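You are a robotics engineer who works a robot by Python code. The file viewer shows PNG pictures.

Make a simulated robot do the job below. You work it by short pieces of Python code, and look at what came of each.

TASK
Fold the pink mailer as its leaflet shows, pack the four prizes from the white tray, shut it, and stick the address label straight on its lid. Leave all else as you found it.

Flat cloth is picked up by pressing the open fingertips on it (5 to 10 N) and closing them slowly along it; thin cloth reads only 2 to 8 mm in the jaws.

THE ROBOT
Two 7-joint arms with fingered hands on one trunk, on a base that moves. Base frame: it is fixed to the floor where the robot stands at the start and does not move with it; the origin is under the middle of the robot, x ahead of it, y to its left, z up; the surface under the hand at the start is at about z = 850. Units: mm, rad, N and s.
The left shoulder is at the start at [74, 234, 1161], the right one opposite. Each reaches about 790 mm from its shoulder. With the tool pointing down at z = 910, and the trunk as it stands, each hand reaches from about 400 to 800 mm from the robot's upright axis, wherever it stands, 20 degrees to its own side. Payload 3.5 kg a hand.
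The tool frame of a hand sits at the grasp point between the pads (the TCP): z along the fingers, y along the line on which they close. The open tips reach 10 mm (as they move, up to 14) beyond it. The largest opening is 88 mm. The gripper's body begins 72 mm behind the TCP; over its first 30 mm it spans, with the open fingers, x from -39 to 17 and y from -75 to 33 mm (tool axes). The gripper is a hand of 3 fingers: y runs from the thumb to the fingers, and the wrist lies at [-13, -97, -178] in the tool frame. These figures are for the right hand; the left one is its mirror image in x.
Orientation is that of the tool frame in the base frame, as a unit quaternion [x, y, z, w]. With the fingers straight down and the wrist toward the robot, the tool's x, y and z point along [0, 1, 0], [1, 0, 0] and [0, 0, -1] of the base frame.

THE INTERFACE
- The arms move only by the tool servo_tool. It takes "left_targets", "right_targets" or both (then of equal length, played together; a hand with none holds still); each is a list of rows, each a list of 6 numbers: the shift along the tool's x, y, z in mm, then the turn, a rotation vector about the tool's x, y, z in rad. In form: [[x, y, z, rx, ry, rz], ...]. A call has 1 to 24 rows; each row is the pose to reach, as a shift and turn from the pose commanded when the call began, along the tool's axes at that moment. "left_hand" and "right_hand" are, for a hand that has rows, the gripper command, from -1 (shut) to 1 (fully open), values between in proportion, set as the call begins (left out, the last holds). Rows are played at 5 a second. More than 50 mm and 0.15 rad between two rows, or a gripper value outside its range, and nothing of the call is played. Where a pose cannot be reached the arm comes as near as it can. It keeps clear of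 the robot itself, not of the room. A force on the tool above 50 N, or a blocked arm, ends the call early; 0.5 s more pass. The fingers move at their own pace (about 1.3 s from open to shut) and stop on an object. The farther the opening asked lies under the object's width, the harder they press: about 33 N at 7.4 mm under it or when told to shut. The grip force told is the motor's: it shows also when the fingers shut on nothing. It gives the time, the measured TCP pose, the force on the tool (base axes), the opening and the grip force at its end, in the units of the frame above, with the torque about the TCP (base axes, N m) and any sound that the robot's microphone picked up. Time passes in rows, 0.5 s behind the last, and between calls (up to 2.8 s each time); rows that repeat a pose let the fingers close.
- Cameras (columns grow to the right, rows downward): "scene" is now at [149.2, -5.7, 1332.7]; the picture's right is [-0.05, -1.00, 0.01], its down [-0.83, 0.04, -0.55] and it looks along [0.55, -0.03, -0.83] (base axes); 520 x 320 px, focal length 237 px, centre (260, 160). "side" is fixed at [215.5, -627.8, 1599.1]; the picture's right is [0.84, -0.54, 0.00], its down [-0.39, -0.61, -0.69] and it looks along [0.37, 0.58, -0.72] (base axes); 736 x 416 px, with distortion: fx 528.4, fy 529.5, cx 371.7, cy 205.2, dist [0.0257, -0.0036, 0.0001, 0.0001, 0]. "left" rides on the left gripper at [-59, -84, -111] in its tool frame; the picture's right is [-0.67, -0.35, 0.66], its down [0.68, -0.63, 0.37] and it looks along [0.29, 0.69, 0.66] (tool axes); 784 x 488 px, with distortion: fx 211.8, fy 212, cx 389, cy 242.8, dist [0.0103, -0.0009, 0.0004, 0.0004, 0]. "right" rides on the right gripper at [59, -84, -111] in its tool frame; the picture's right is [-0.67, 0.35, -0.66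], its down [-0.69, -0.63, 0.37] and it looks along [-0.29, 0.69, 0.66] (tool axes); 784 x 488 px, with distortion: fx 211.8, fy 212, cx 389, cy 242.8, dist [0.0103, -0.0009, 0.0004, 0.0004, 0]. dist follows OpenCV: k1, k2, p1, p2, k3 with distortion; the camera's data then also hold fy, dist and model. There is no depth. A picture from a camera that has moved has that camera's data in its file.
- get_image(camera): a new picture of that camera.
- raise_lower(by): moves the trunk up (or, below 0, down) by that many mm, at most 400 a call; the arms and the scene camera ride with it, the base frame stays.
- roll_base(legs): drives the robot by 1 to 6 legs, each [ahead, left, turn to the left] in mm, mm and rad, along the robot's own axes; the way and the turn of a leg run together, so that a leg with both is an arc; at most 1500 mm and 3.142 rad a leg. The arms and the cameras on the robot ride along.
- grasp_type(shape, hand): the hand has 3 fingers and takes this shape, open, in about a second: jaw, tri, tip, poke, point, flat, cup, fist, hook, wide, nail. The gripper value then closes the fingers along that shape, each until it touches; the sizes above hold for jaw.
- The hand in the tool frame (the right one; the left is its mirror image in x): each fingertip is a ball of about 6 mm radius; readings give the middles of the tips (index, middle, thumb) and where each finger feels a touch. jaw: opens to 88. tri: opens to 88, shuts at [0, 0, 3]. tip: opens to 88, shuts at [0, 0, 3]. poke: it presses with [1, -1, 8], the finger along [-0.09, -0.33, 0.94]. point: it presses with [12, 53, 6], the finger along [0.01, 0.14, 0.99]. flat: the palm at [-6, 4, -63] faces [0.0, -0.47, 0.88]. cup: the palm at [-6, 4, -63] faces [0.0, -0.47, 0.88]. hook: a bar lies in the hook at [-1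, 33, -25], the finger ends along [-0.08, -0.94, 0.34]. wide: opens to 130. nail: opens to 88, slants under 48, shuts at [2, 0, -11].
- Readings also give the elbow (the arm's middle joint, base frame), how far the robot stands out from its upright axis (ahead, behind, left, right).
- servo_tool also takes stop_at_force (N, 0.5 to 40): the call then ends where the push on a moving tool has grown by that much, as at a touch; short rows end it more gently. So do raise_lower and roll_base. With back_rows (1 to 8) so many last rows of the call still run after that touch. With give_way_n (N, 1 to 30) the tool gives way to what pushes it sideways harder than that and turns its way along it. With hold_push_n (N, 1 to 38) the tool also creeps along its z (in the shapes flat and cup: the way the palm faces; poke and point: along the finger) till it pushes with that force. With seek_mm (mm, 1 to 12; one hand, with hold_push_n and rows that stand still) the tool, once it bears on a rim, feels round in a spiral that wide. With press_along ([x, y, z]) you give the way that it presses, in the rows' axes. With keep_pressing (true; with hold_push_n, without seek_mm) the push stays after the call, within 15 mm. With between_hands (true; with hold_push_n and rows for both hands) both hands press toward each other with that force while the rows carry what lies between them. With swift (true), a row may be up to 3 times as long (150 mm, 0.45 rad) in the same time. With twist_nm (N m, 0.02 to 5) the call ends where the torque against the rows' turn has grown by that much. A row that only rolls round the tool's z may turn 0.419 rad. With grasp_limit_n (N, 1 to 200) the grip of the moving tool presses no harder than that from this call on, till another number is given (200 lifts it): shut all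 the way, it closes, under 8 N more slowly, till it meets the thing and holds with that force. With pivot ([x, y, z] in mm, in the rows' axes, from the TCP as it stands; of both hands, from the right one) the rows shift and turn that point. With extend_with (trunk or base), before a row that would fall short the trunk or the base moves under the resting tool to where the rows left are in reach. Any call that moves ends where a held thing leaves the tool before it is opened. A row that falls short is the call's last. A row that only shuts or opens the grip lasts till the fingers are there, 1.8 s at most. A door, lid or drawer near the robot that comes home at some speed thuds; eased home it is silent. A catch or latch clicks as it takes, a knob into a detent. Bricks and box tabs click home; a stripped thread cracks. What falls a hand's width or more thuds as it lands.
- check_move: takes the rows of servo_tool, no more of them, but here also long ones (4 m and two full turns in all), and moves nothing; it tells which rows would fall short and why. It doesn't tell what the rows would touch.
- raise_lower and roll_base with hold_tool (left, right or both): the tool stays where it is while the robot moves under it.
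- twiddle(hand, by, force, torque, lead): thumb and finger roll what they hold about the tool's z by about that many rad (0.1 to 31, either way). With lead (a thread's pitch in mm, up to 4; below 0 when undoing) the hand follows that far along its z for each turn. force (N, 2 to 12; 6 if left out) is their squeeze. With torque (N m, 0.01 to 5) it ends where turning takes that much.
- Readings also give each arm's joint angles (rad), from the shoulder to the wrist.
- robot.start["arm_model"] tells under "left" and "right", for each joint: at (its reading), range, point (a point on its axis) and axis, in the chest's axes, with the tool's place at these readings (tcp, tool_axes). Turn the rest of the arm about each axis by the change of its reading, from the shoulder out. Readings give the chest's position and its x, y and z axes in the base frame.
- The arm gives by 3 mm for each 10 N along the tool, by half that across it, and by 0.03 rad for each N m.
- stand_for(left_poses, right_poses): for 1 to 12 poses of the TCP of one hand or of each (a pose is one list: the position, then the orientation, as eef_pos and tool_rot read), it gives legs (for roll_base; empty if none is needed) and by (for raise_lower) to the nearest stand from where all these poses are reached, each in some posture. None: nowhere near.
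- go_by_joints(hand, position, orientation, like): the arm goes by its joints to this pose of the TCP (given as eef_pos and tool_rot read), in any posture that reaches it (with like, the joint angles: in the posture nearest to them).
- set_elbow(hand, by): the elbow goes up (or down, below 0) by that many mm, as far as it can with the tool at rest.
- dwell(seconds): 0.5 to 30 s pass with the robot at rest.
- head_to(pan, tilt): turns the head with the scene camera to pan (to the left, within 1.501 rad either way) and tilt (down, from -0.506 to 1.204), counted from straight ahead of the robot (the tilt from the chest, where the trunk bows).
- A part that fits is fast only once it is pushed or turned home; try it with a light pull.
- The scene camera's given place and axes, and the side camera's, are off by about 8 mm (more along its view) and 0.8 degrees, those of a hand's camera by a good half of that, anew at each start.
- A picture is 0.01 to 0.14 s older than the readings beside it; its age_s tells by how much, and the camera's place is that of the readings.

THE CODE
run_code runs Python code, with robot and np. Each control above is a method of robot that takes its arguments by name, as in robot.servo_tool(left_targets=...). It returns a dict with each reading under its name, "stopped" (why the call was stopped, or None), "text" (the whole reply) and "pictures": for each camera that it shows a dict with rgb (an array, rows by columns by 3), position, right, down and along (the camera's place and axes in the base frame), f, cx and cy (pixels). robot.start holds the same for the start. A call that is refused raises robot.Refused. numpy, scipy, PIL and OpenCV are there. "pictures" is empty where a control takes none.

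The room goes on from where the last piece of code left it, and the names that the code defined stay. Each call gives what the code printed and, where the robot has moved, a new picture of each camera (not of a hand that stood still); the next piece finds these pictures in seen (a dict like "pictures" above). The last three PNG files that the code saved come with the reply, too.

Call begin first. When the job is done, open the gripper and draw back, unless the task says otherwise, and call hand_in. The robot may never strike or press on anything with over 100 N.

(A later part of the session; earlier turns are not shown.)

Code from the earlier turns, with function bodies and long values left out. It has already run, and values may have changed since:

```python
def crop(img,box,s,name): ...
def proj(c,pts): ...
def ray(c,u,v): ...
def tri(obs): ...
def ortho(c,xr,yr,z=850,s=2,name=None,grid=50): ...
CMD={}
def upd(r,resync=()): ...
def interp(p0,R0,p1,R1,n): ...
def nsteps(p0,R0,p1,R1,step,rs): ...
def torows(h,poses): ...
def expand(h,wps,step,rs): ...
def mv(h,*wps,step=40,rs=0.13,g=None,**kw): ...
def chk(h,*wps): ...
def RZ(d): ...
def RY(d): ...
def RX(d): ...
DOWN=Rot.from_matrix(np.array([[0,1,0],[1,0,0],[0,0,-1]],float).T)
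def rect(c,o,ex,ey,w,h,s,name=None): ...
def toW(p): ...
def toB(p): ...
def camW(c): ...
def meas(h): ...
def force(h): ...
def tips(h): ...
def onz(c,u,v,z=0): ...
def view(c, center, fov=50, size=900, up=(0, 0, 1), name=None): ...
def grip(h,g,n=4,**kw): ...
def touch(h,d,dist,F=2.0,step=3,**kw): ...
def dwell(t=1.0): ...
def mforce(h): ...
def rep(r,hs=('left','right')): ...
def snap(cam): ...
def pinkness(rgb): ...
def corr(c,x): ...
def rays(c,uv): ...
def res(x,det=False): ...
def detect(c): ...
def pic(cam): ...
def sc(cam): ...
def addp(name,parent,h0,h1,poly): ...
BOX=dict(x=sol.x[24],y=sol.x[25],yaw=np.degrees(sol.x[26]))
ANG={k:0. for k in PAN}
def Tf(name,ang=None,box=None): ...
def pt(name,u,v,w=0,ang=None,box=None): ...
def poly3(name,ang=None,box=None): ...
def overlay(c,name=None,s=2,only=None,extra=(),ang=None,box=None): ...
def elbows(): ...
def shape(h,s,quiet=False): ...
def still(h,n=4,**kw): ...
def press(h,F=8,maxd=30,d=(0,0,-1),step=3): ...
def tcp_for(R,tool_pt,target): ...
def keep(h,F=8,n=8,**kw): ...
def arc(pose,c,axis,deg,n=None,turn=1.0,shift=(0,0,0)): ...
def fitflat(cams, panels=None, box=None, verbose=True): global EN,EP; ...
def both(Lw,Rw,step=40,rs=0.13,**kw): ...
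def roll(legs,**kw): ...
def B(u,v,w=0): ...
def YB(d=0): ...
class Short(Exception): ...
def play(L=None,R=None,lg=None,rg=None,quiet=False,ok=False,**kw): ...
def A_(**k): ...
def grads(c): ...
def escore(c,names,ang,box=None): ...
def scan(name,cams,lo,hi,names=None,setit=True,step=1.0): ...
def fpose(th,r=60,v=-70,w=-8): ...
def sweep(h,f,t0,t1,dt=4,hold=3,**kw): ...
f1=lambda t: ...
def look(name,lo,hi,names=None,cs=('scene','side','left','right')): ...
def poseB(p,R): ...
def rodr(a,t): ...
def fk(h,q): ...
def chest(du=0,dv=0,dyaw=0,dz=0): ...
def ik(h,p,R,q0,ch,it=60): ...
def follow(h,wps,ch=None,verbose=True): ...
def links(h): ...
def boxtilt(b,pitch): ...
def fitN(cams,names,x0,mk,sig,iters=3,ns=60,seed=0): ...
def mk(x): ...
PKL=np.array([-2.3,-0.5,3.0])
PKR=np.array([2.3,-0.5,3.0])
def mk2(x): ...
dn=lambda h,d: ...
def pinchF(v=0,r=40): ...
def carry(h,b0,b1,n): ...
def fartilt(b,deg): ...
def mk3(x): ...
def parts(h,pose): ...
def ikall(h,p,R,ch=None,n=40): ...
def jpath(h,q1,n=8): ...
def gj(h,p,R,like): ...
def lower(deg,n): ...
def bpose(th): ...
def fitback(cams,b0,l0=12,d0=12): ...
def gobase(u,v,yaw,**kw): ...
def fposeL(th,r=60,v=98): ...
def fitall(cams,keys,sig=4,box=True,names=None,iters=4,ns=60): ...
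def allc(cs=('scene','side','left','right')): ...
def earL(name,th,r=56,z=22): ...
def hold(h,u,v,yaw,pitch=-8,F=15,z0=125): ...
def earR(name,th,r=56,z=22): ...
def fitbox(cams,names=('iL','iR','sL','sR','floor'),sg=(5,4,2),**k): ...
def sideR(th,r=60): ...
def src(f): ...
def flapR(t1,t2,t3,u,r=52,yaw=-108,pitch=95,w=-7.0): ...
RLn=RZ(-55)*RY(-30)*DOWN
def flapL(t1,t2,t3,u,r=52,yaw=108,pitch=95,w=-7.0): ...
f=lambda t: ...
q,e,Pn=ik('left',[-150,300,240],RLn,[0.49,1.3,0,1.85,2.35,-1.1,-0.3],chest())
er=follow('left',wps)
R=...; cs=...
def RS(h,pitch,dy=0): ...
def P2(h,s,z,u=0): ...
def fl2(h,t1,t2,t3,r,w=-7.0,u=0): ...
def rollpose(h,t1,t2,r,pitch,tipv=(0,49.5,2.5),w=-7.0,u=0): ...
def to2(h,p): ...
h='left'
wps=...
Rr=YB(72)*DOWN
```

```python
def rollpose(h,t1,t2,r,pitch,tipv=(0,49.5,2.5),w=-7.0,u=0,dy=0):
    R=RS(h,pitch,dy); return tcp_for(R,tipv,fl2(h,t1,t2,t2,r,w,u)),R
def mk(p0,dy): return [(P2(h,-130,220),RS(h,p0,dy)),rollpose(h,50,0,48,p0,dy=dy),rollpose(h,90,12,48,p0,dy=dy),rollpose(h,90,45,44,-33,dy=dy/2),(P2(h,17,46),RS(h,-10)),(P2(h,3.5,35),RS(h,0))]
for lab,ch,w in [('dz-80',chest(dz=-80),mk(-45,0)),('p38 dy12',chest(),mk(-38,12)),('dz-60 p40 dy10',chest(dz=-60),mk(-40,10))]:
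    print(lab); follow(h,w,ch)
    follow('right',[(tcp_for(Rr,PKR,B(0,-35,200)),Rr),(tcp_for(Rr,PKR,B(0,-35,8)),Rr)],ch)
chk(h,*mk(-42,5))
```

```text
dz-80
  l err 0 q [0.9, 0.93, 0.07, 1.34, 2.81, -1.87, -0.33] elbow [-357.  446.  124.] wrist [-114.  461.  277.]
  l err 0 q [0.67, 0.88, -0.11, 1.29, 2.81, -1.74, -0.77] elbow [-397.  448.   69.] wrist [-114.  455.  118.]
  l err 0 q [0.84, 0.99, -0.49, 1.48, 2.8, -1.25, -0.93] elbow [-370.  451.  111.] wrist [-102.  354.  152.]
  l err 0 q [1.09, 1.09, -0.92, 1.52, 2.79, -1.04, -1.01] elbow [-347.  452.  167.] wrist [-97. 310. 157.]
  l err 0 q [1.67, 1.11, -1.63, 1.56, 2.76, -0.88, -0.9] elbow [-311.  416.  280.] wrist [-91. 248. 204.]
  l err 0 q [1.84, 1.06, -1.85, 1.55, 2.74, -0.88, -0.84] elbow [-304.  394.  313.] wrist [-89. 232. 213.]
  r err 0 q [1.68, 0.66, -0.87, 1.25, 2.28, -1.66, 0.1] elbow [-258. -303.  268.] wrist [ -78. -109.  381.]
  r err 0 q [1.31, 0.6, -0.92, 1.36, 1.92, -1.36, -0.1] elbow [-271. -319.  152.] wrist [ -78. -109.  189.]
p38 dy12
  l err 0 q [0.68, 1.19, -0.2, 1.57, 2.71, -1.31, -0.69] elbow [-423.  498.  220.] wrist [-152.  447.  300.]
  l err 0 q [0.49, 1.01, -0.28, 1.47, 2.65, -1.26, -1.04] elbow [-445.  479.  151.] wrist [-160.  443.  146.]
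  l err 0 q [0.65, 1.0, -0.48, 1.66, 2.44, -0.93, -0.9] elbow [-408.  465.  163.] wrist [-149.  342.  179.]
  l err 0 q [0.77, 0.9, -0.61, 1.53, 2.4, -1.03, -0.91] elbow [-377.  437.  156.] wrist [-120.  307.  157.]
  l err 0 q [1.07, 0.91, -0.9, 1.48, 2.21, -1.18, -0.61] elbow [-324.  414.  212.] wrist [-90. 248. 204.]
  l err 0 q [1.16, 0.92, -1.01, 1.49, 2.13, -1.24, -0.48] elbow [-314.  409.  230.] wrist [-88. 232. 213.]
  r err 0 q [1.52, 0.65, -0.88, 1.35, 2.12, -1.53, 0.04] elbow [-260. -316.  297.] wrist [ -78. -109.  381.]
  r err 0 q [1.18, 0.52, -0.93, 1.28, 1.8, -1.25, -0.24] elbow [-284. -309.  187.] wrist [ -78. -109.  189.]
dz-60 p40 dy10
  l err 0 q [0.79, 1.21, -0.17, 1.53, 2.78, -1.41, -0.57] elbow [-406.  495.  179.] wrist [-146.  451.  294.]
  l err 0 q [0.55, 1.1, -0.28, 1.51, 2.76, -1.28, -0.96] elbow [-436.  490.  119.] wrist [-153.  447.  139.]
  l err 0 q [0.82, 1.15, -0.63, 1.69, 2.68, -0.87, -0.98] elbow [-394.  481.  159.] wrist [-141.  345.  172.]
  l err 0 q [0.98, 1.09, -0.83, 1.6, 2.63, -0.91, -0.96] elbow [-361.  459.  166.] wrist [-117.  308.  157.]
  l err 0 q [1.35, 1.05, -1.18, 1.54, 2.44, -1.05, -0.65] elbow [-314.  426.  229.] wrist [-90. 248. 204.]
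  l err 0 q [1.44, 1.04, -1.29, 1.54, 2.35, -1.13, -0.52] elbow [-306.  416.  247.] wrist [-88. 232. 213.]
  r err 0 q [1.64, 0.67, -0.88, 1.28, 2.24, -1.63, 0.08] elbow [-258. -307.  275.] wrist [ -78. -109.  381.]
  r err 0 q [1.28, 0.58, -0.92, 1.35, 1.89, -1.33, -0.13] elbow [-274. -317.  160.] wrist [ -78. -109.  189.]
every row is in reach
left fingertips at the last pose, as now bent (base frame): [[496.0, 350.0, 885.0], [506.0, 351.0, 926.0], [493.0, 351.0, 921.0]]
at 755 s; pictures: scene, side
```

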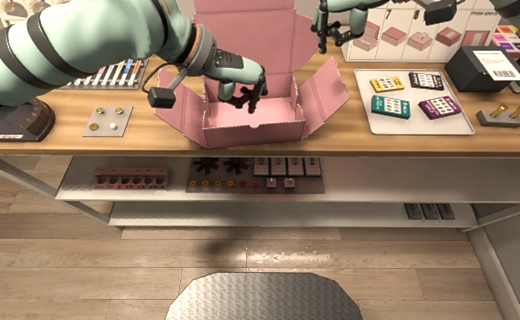

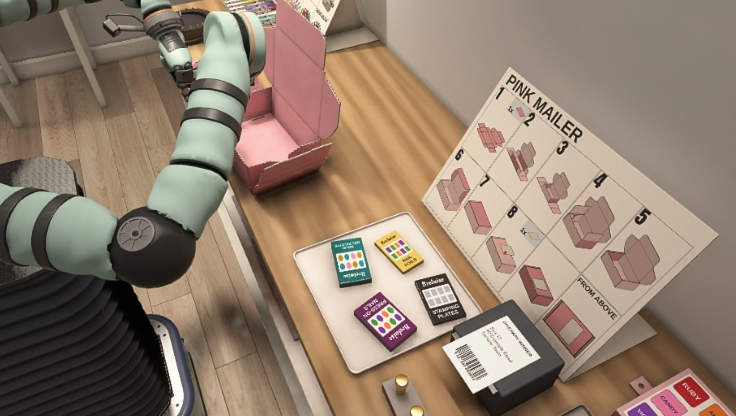

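```python
h='left'
mv(h,(P2(h,40,240,-90),RS(h,-15,12)),(P2(h,-140,230,-10),RS(h,-38,12)),quiet=True)
shape(h,'jaw',quiet=True)
mv('right',(tcp_for(Rr,PKR,B(-5,-35,215)),Rr),quiet=True)
hold('right',-5,-35,72,pitch=0,F=20,z0=100)
mv(h,rollpose(h,46,0,48,-40,dy=12),step=30)
cs=allc()
fitall(cs,['sL','B','lid','F'],sig=1.5,box=[1.5,1.5,.6])
def fA(t):  # t = total angle of the inner flap
    t1=np.interp(t,[46,58,114],[46,56,90]); t2=(t-t1)/2
    return rollpose(h,t1,t2,np.interp(t,[114,180],[48,44]),np.interp(t,[114,180],[-40,-33]),dy=np.interp(t,[114,180],[12,3]))
sweep(h,fA,48,140,dt=4)
cs=allc()
ANG.update(sL=90,pL=27,iL=23)
fitall(cs,['sL','pL','iL','B','F'],sig=3,box=[1.5,2,.6],names=['sL','iL','floor','F','B','lid','eFL','eBL'])
overlay(cs[0],name='o1.png',s=2); overlay(cs[3],name='o2.png',s=1.5,only=['sL','iL','floor','eFL','eBL'])
```

```text
R p [-74.6  -9.8  10.4] err [ 0.5  1.1 -1.6] dR 0.011 F [ 4.1  2.5 16.6] gap 0.2 gf 0.1 tips [[-77, -12, 8], [-68, -15, 49], [-81, -12, 44]]
  | right_still pressing with: 20 | right_touch: [[5.4, 1.0, 8.2], -, -]
L p [-113.9  271.1   57.3] err [-0.4  2.8 -1. ] dR 0.004 F [ 0.9 -0.4  0.5] gap 83.1 gf 0.0 tips [[-106, 232, 88], [-93, 236, 87], [-126, 308, 24]]
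  | right_still pressing with: 20 | right_touch: [[3.9, 2.4, 9.1], -, -]
fit [-77.6  23.    6.5  56.4  76.8   4.6  94.1] 86.2
{'sL': 56, 'B': 77, 'lid': 5, 'F': 94}
L p [-96.5 143.9  90.5] err [0.8 0.8 2.9] dR 0.004 F [0.3 1.9 1.3] gap 81.9 gf 0.1 tips [[-91, 106, 116], [-77, 106, 119], [-107, 182, 60]]
  | left_touch: [-, [5.2, 52.6, 10.5], -] | right_still pressing with: 20 | right_touch: [[4.2, 4.2, 8.6], -, -]
fit [-76.2  26.8   6.1  91.9  18.2  31.9  79.   93.5] 101.4
{'sL': 92, 'pL': 18, 'iL': 32, 'B': 79, 'F': 94}
at 775 s; pictures: scene, right, left, side, o1.png, o2.png
```

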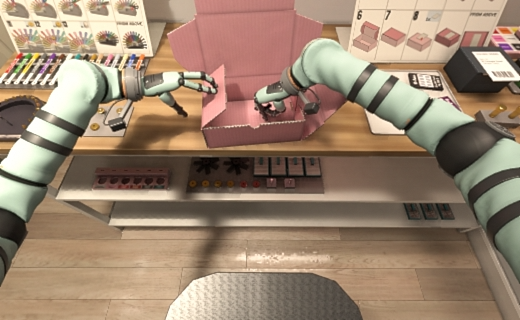

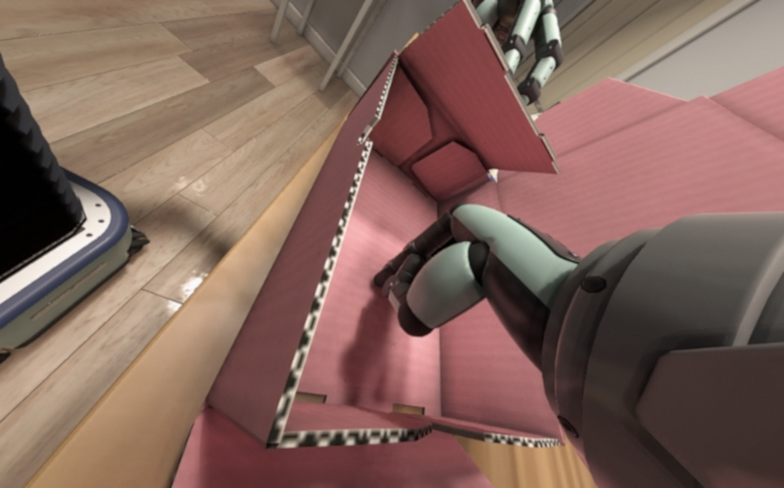

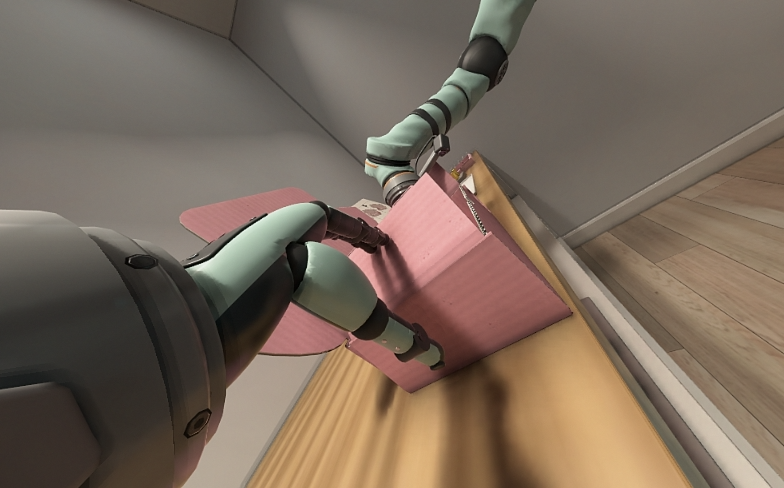

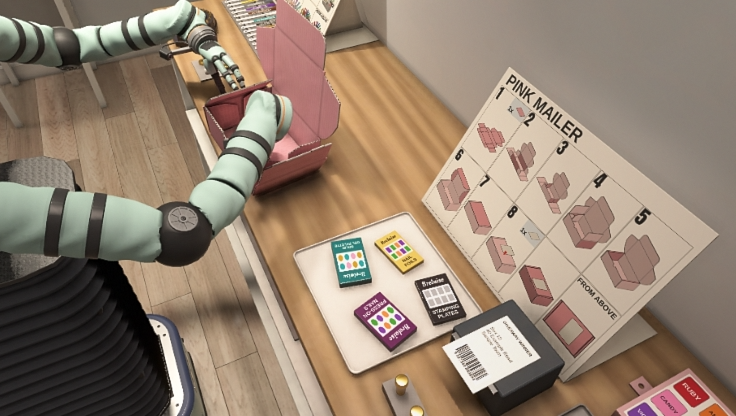

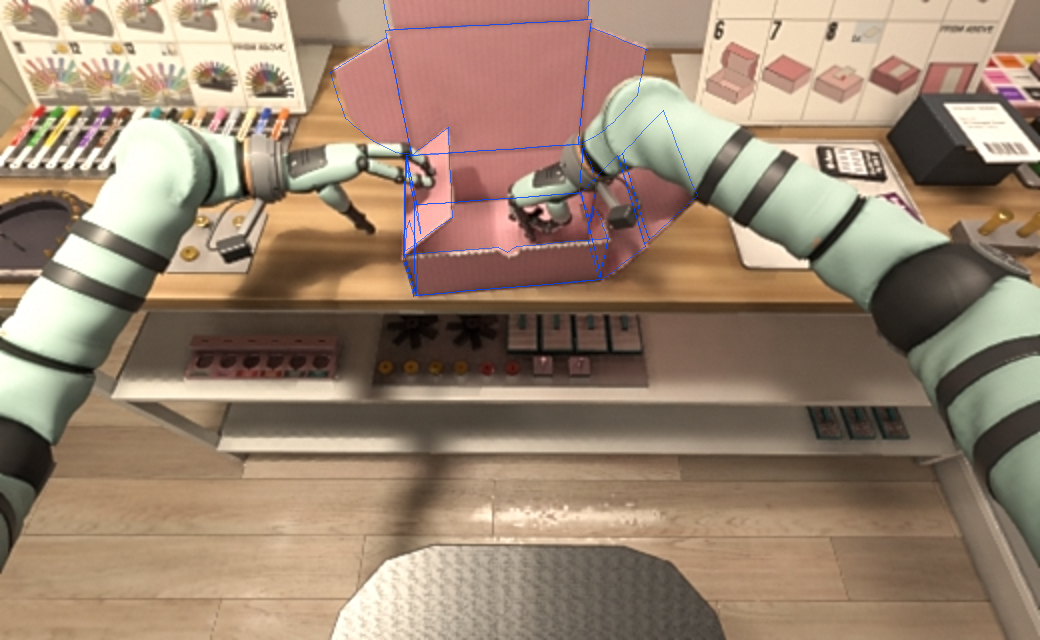

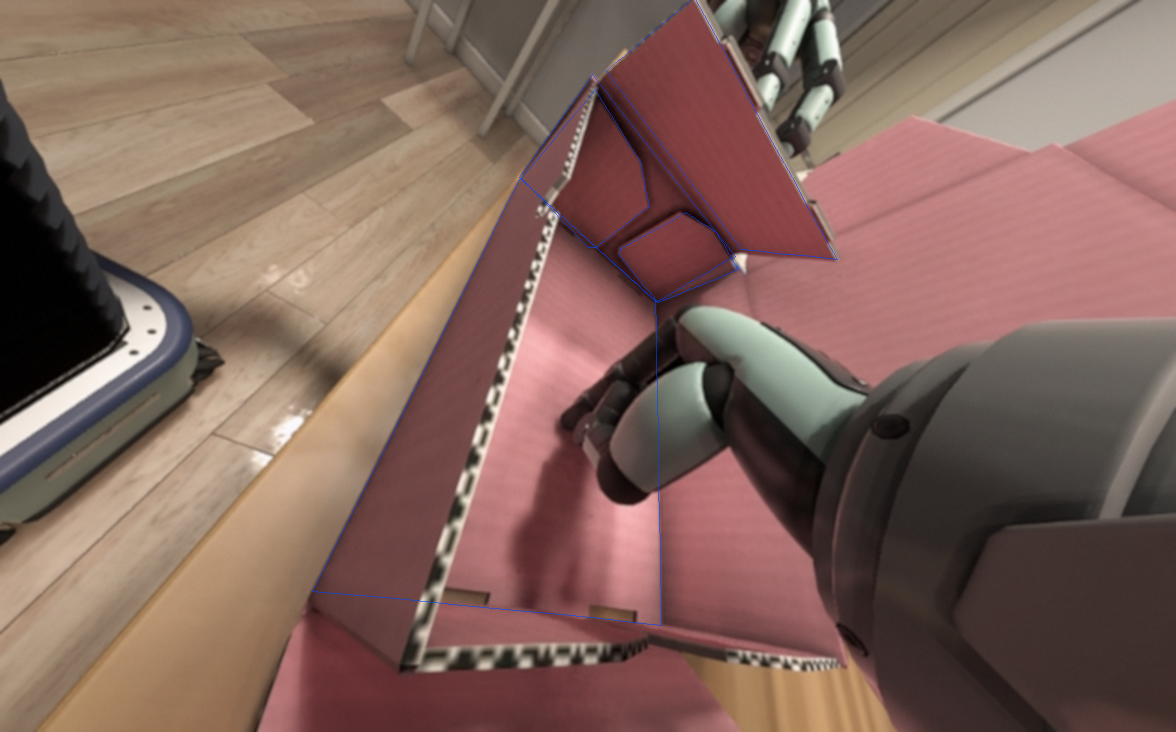

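```python
sweep(h,fA,138,52,dt=8,hold=0,quiet=True)
Rr=YB(86)*DOWN
mv('right',(tcp_for(Rr,PKR,B(-5,-25,60)),Rr),(tcp_for(Rr,PKR,B(-50,-25,60)),Rr),step=20,quiet=True)
mv('right',(tcp_for(Rr,PKR,B(-73,-25,60)),Rr),step=3)
mv('right',(tcp_for(Rr,PKR,B(-5,-35,50)),YB(72)*DOWN),step=15,quiet=True)
cs=allc()
ANG.update(sL=58,pL=5,iL=5,F=88)
fitall(cs,['sL','pL','iL','B','F'],sig=3,box=[3,2,1.])
fitall(cs,['sL','pL','iL','B','F'],sig=2,box=[1,1,.5])
overlay(cs[0],name='o1.png',s=2); overlay(cs[3],name='o2.png',s=1.5,only=['sL','iL','floor','F','B'])
```

```text
R p [-144.3   -5.1   57.8] err [-0.5  0.1 -5.2] dR 0.009 F [-0.3  0.2 -0.2] gap 0.2 gf 0.1 tips [[-146, -5, 57], [-136, -8, 97], [-149, -7, 93]]
fit [-82.   22.2   5.8  59.    2.9  -1.1  77.9  90.7] 87.5
{'sL': 59, 'pL': 3, 'iL': -1, 'B': 78, 'F': 91}
fit [-81.9  22.2   5.7  66.8   6.2  -1.9  77.7  90.1] 91.8
{'sL': 67, 'pL': 6, 'iL': -2, 'B': 78, 'F': 90}
at 783 s; pictures: scene, right, left, side, o1.png, o2.png
```

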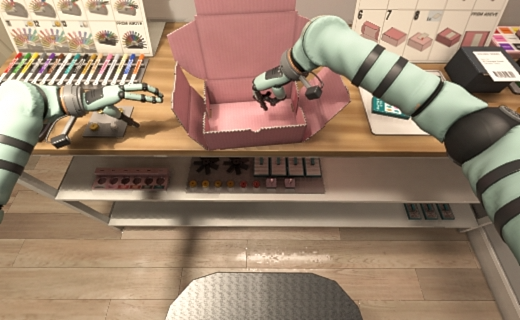

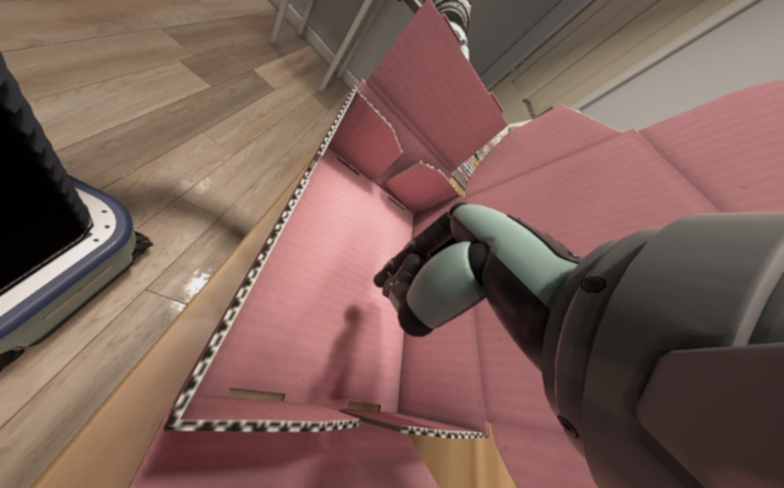

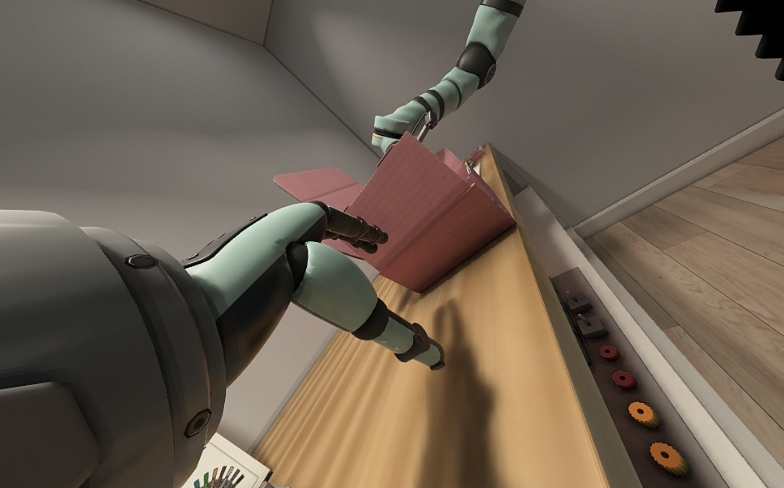

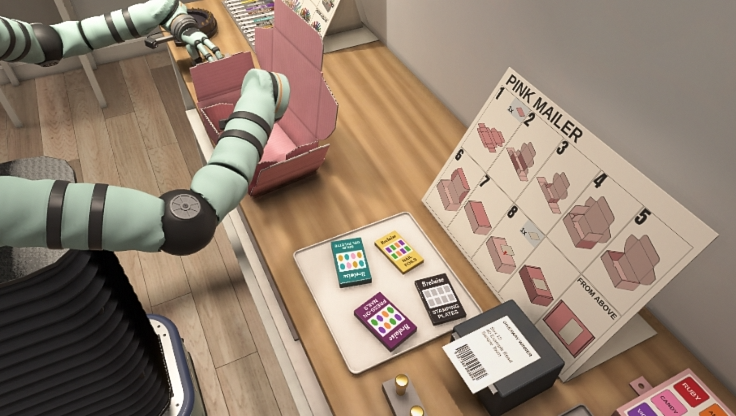

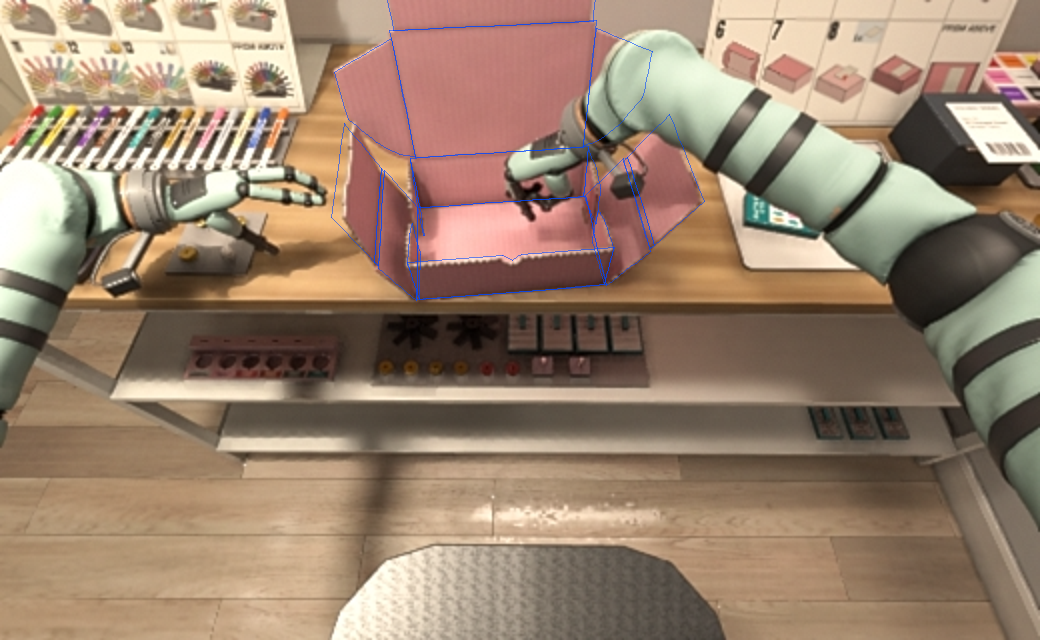

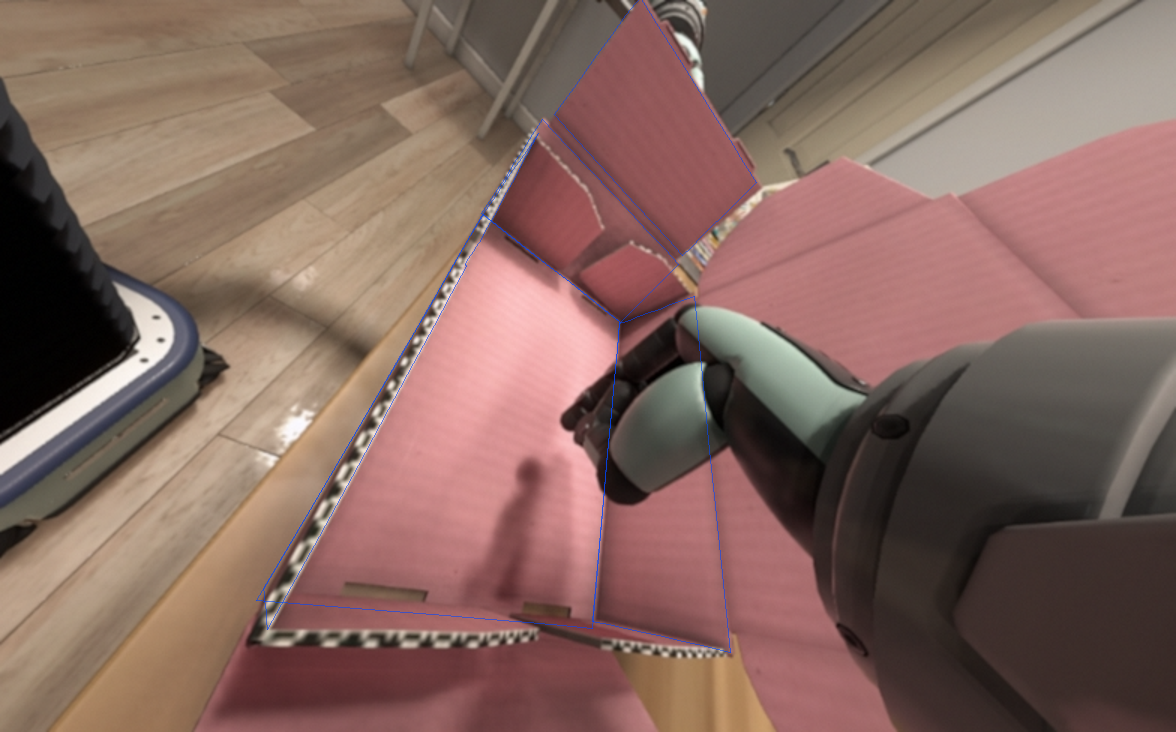

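```python
Rr=YB(86)*DOWN
mv('right',(tcp_for(Rr,PKR,B(-50,-20,62)),Rr),step=20,quiet=True)
mv('right',(tcp_for(Rr,PKR,B(-78,-20,62)),Rr),step=3,quiet=True); still('right',4)
mv('right',(tcp_for(Rr,PKR,B(-5,-35,50)),YB(72)*DOWN),step=15,quiet=True)
cs=allc()
ANG.update(sL=68,pL=6,iL=6,F=88); BOX['x']-=5
fitall(cs,['sL','pL','iL','B','F'],sig=3,box=[3,2,1.])
fitall(cs,['sL','pL','iL','B','F'],sig=2,box=[1,1,.5])
overlay(cs[0],name='o1.png',s=2); overlay(cs[3],name='o2.png',s=1.5,only=['sL','iL','floor','F','B'])
```

```text
R p [-156.    -5.3   62.3] err [-0.4 -0.2 -1.8] dR 0.002 F [0.2 0.1 0.2] gap 0.2 gf 0.1 tips [[-157, -5, 59], [-148, -8, 101], [-161, -7, 97]]
  | right_touch: [[6.0, 6.5, -14.5], -, -]
fit [-90.   20.5   5.4  65.6   9.    5.   77.9  87.7] 95.7
{'sL': 66, 'pL': 9, 'iL': 5, 'B': 78, 'F': 88}
fit [-90.1  20.8   5.3  65.5   8.6   4.6  78.   87.8] 95.9
{'sL': 66, 'pL': 9, 'iL': 5, 'B': 78, 'F': 88}
at 792 s; pictures: scene, right, side, o1.png, o2.png
```

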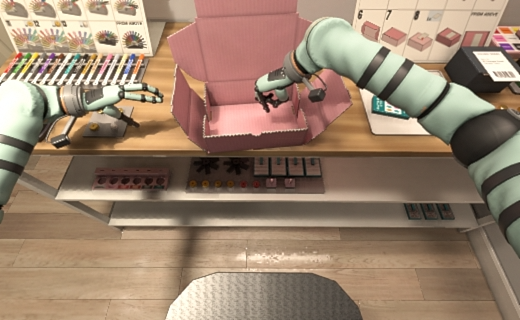

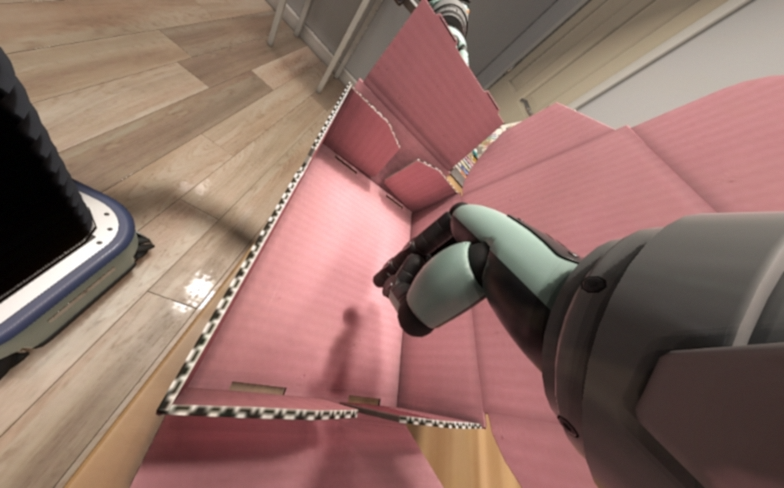

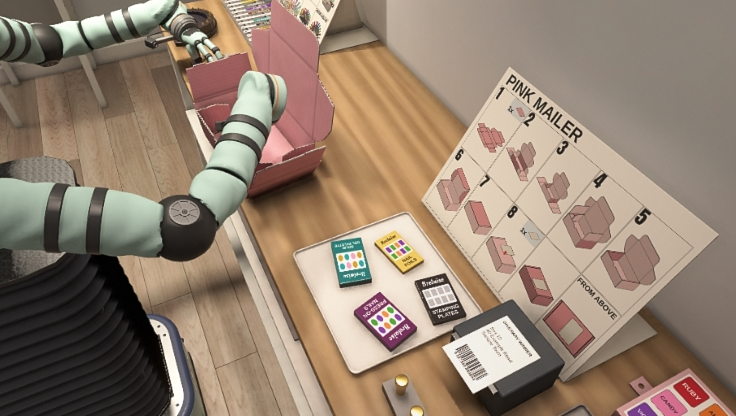

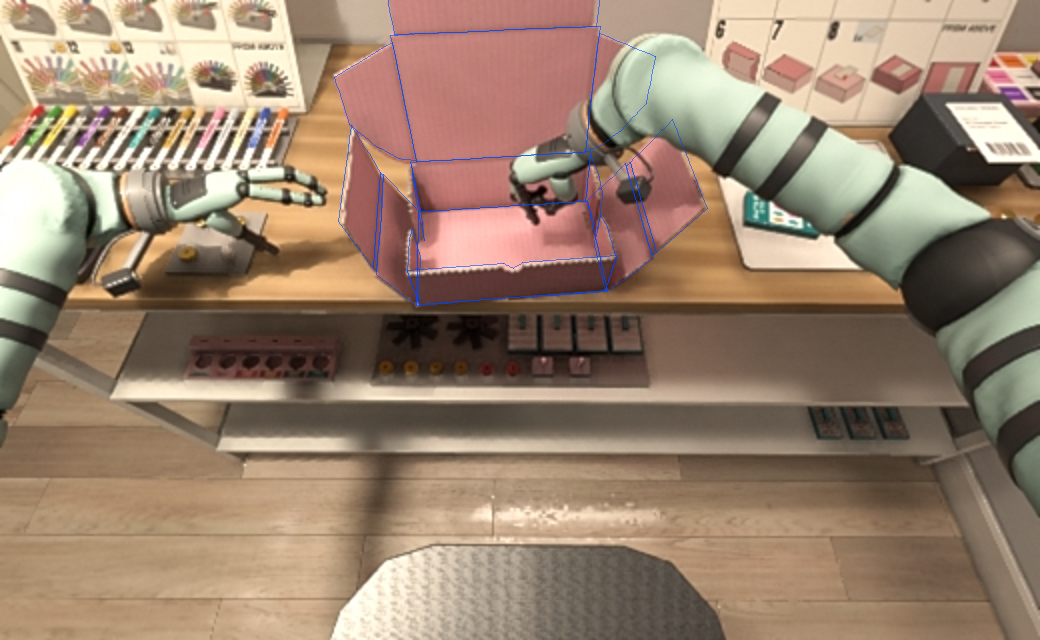

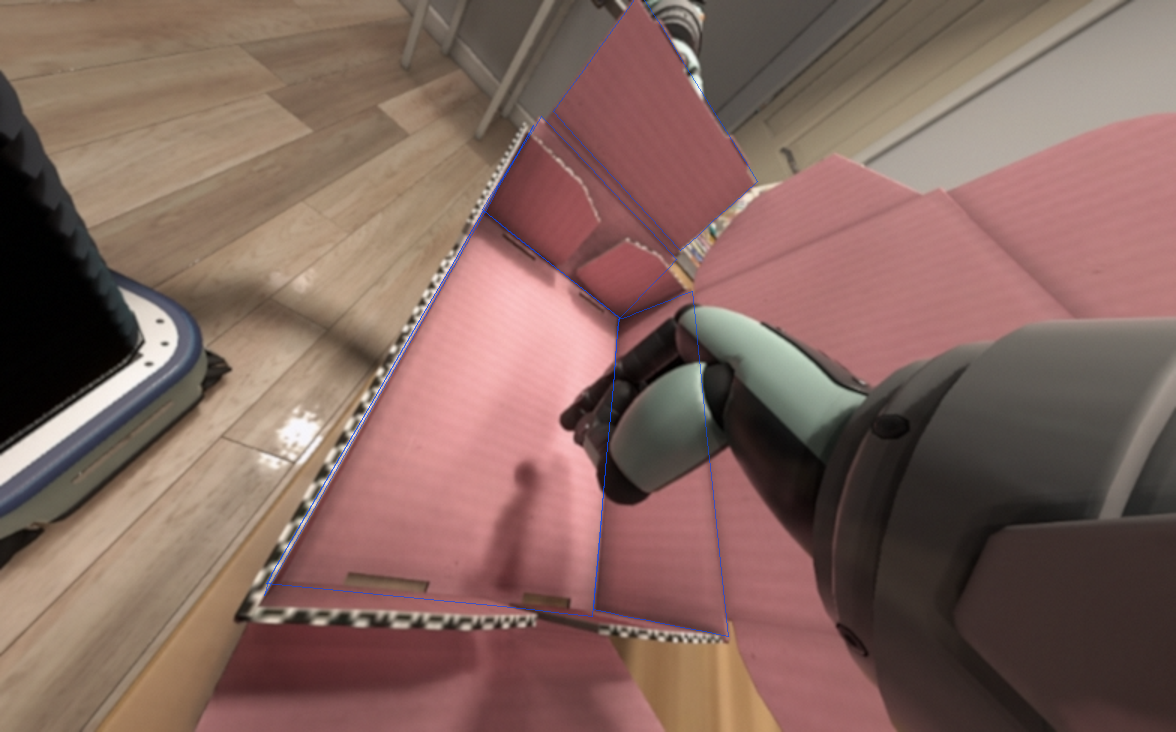

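```python
hold('right',-3,-35,72,pitch=0,F=20,z0=40)
def fA(t):
    t1=np.interp(t,[60,78,114],[60,66,90]); t2=(t-t1)/2
    return rollpose(h,t1,t2,np.interp(t,[114,180],[48,44]),np.interp(t,[114,180],[-40,-33]),dy=np.interp(t,[114,180],[12,3]))
sweep(h,fA,66,182,dt=5)
cs=allc()
ANG.update(sL=90,pL=45,iL=45)
fitall(cs,['sL','pL','iL','B','F'],sig=[2,8,8,2,1],box=[1.5,2,.6],names=['sL','iL','floor','F','B','lid','eFL','eBL'])
overlay(cs[0],name='o1.png',s=2); overlay(cs[3],name='o2.png',s=1.5,only=['sL','iL','floor','eFL','eBL']); overlay(cs[2],name='o3.png',s=1.5,only=['sL','pL','iL','F'])
print([to2(h,t) for t in tips(h)])
```

```text
R p [-87.8 -12.5  11.4] err [ 0.4  0.6 -1.6] dR 0.005 F [ 2.9  0.7 17.4] gap 0.2 gf 0.1 tips [[-90, -13, 9], [-81, -17, 50], [-93, -13, 47]]
  | right_still pressing with: 20 | right_touch: [[4.2, -0.1, 8.5], -, -]
L p [-100.1  128.    61.4] err [ 2.2 -0.7  1.9] dR 0.004 F [ 0.5 -0.2  2.1] gap 80.1 gf 0.2 tips [[-99, 86, 86], [-85, 86, 86], [-106, 170, 33]]
  | left_touch: [[-5.0, 47.7, 6.1], [9.1, 47.5, 6.4], -] | right_still pressing with: 20 | right_touch: [[3.9, 0.6, 7.4], -, -]
fit [-89.2  21.2   5.7  88.5  45.6  45.   79.5  86.8] 90.5
{'sL': 89, 'pL': 46, 'iL': 45, 'B': 80, 'F': 87}
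[array([50. , 86.3, -3. ]), array([50.8, 86.2, 10.8]), array([-34.3,  32.9,  -1.8])]
at 807 s; pictures: scene, right, left, side, o1.png, o2.png, o3.png
```

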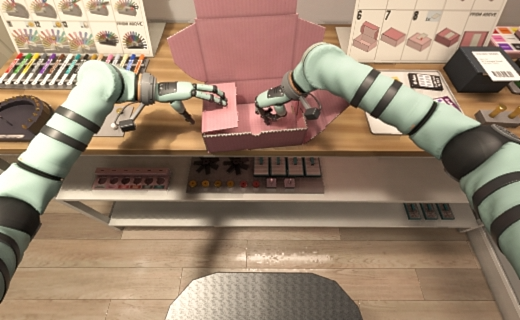

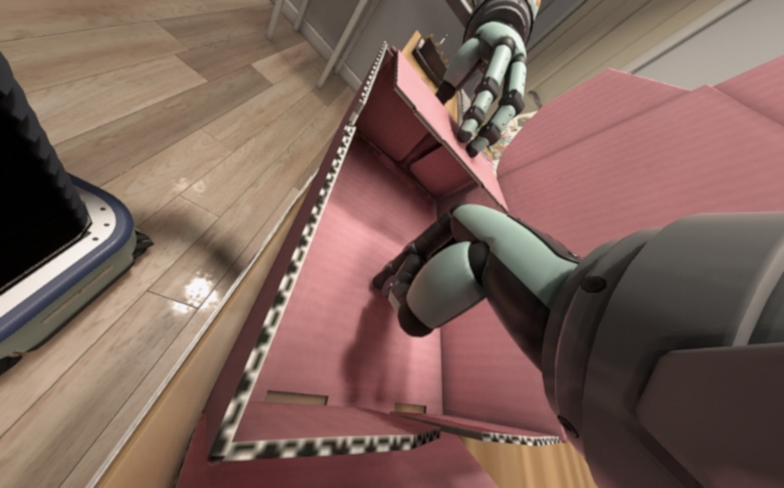

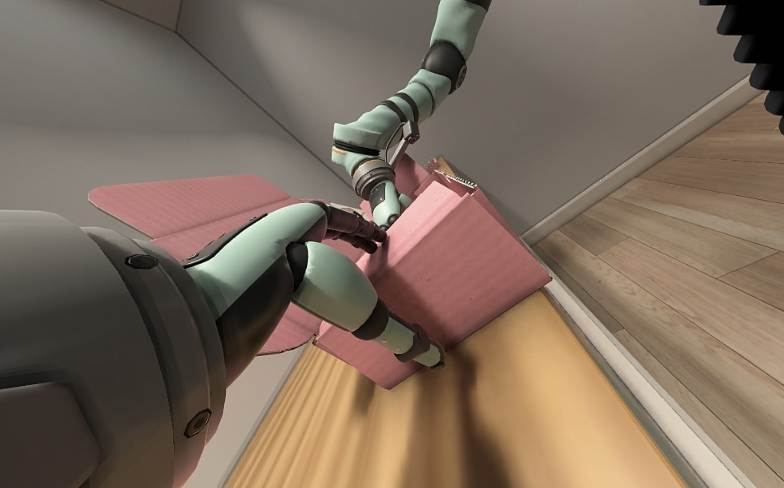

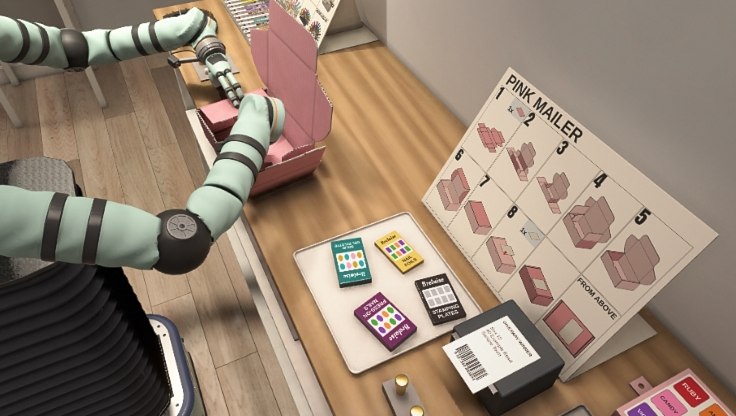

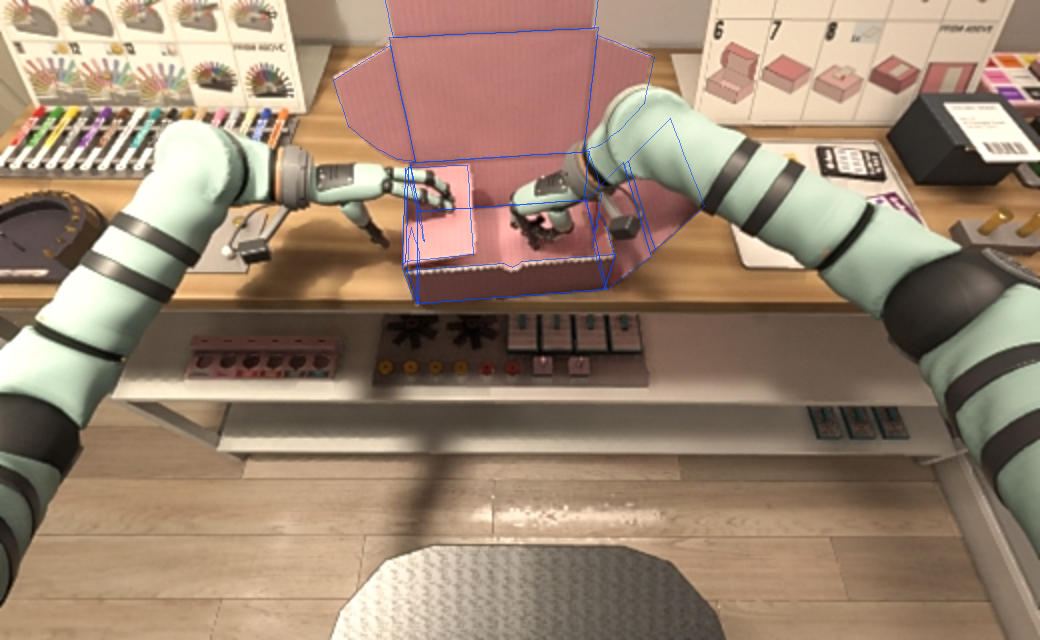

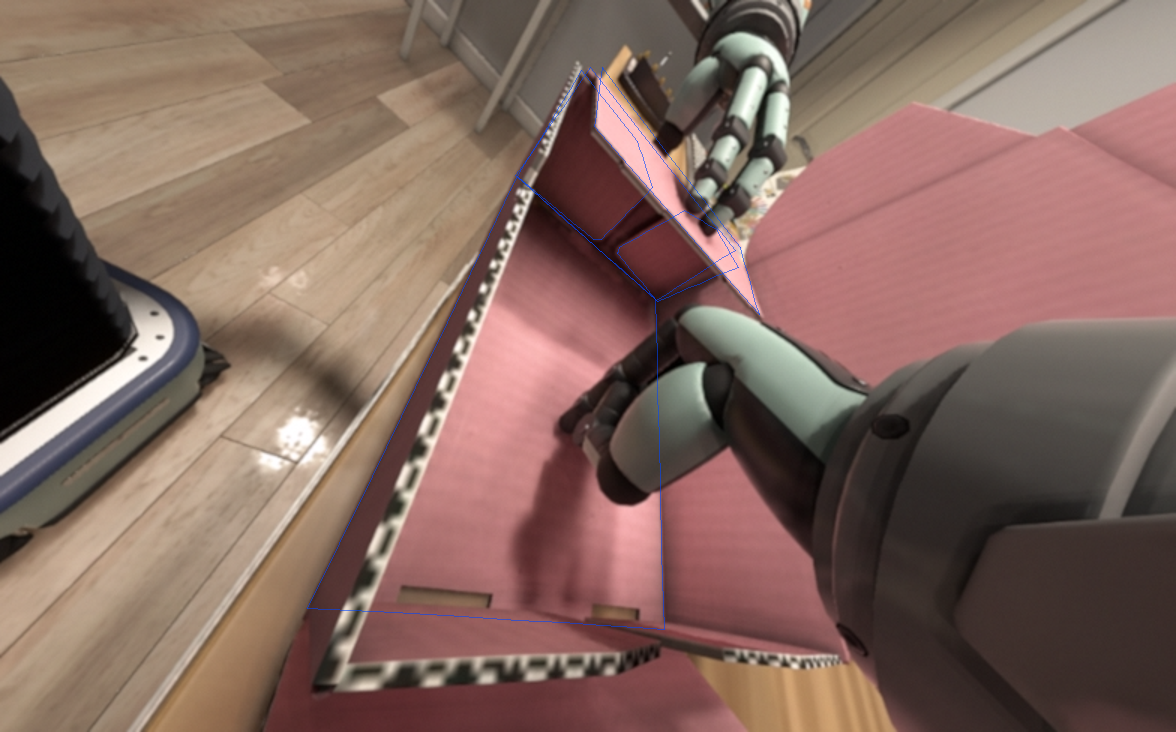

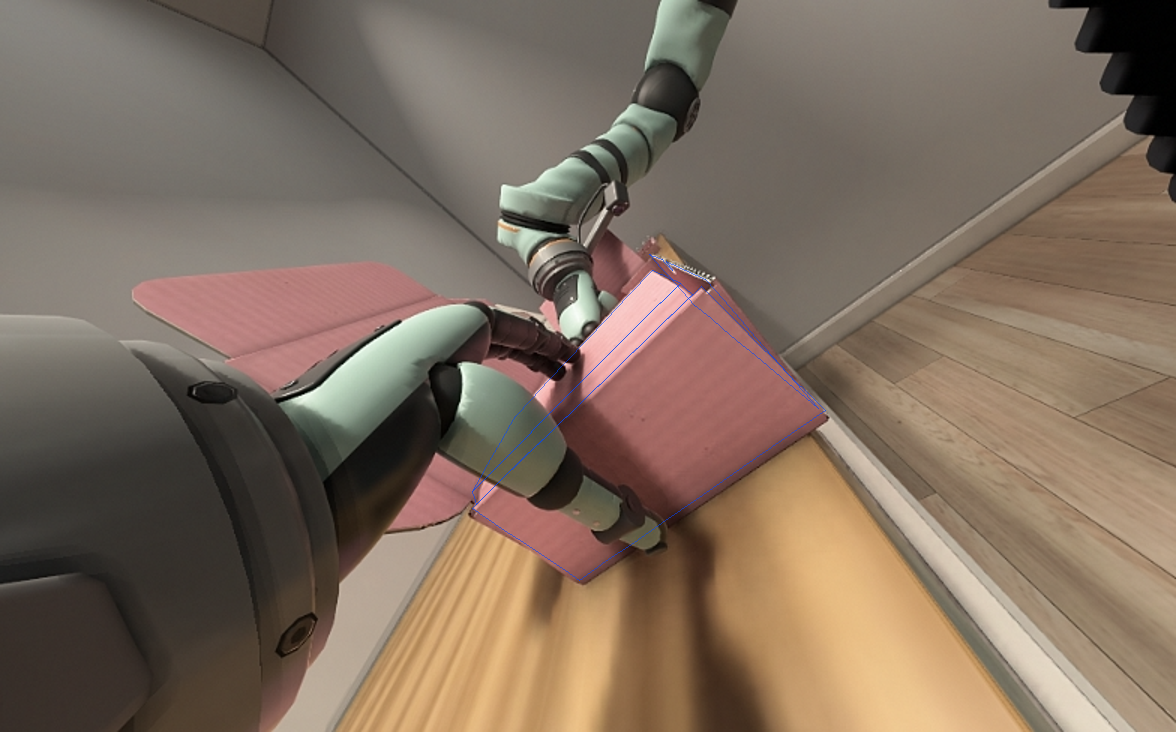

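```python
def cpose(h,phi,r=42,ts=-9.0,tz=40,t1=89,zt=5.0,u=0,pmax=0):
    t2=(90+phi)/2
    F_=to2(h,fl2(h,t1,t2,t2,r,-6.5))[:2]; T_=np.array([ts,tz]); d=F_-T_
    pitch=min(pmax,-np.degrees(np.arctan2(d[1],d[0])))
    y=np.array([np.cos(np.radians(-pitch)),np.sin(np.radians(-pitch))])
    L=d[0]/y[0]; g=(L-12)/44-1
    R=RS(h,pitch); c=F_-y*L/2
    return (tcp_for(R,[0,0,zt],P2(h,c[0],c[1],u)),R),float(np.clip(g,-1,1)),(F_,round(pitch),round(L))
for phi in (5,15,30,45,60,75,90): print(phi,cpose(h,phi)[1:])
def cstep(h,phi,**k):
    ps,g,info=cpose(h,phi,**k)
    r=mv(h,ps,ps,ps,step=5,rs=.05,g=g,quiet=True,grasp_limit_n=15)
    print('phi',phi,'g %.2f'%g,'F',mforce(h).round(1),'gf',r[h+'_grip_force'],'gap',r[h+'_finger_gap'],[to2(h,t).tolist() for t in tips(h)],[l for l in r['text'].split('\n') if l.startswith((h+'_touch','sound','heard')) or 'click' in l])
    return r
cstep(h,8,ts=-22,tz=37)
cstep(h,18,ts=-10.5)
cstep(h,32,ts=-9.5)
cs=allc()
ANG.update(sL=89,pL=61,iL=61)
fitall(cs,['sL','pL','iL','B','F'],sig=[2,8,8,2,1],box=[1.,1.5,.5],names=['sL','iL','floor','F','B','lid'])
overlay(cs[3],name='o2.png',s=1.5,only=['sL','iL','floor'])
```

```text
5 (0.3091953988477243, (array([46.2, 82.4]), -38, 70))
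15 (0.2124786984630882, (array([46.5, 74.5]), -32, 65))
30 (0.051976420946545865, (array([44.6, 62.9]), -23, 58))
45 (-0.1267452513201175, (array([39.9, 52.3]), -14, 50))
60 (-0.3220370058837152, (array([32.7, 43.3]), -5, 42))
75 (-0.5340909090909092, (array([23.5, 36.4]), 0, 32))
90 (-0.7727272727272727, (array([13. , 32.2]), 0, 22))
phi 8 g 0.56 F [-0.2 -0.7  1.3] gf 0.0 gap 69.3 [[46.0, 85.3, -4.4], [45.7, 85.8, 10.4], [-24.5, 42.1, 2.0]] ['left_touch: [[-4.9, 37.4, 7.4], [8.9, 41.2, 9.0], -]']
phi 18 g 0.21 F [-0.7 -0.6  1.8] gf 5.4 gap 54.0 [[46.2, 74.7, -3.9], [46.8, 75.8, 10.6], [-10.7, 42.6, 1.0]] ['left_touch: [[-5.4, 31.4, 7.3], [9.5, 31.6, 8.2], [-0.1, -25.6, 5.3]]']
phi 32 g 0.04 F [0.1 0.2 2.5] gf 2.7 gap 44.5 [[43.1, 63.3, -5.0], [45.5, 63.8, 9.4], [-8.5, 43.9, 0.2]] ['left_touch: [[-4.2, 26.1, 7.3], [9.1, 27.5, 7.1], [0.3, -21.9, 4.1]]']
fit [-89.4  24.6   5.6  88.6  58.6  65.6  80.   87. ] 97.4
{'sL': 89, 'pL': 59, 'iL': 66, 'B': 80, 'F': 87}
at 813 s; pictures: scene, left, side, o2.png
```

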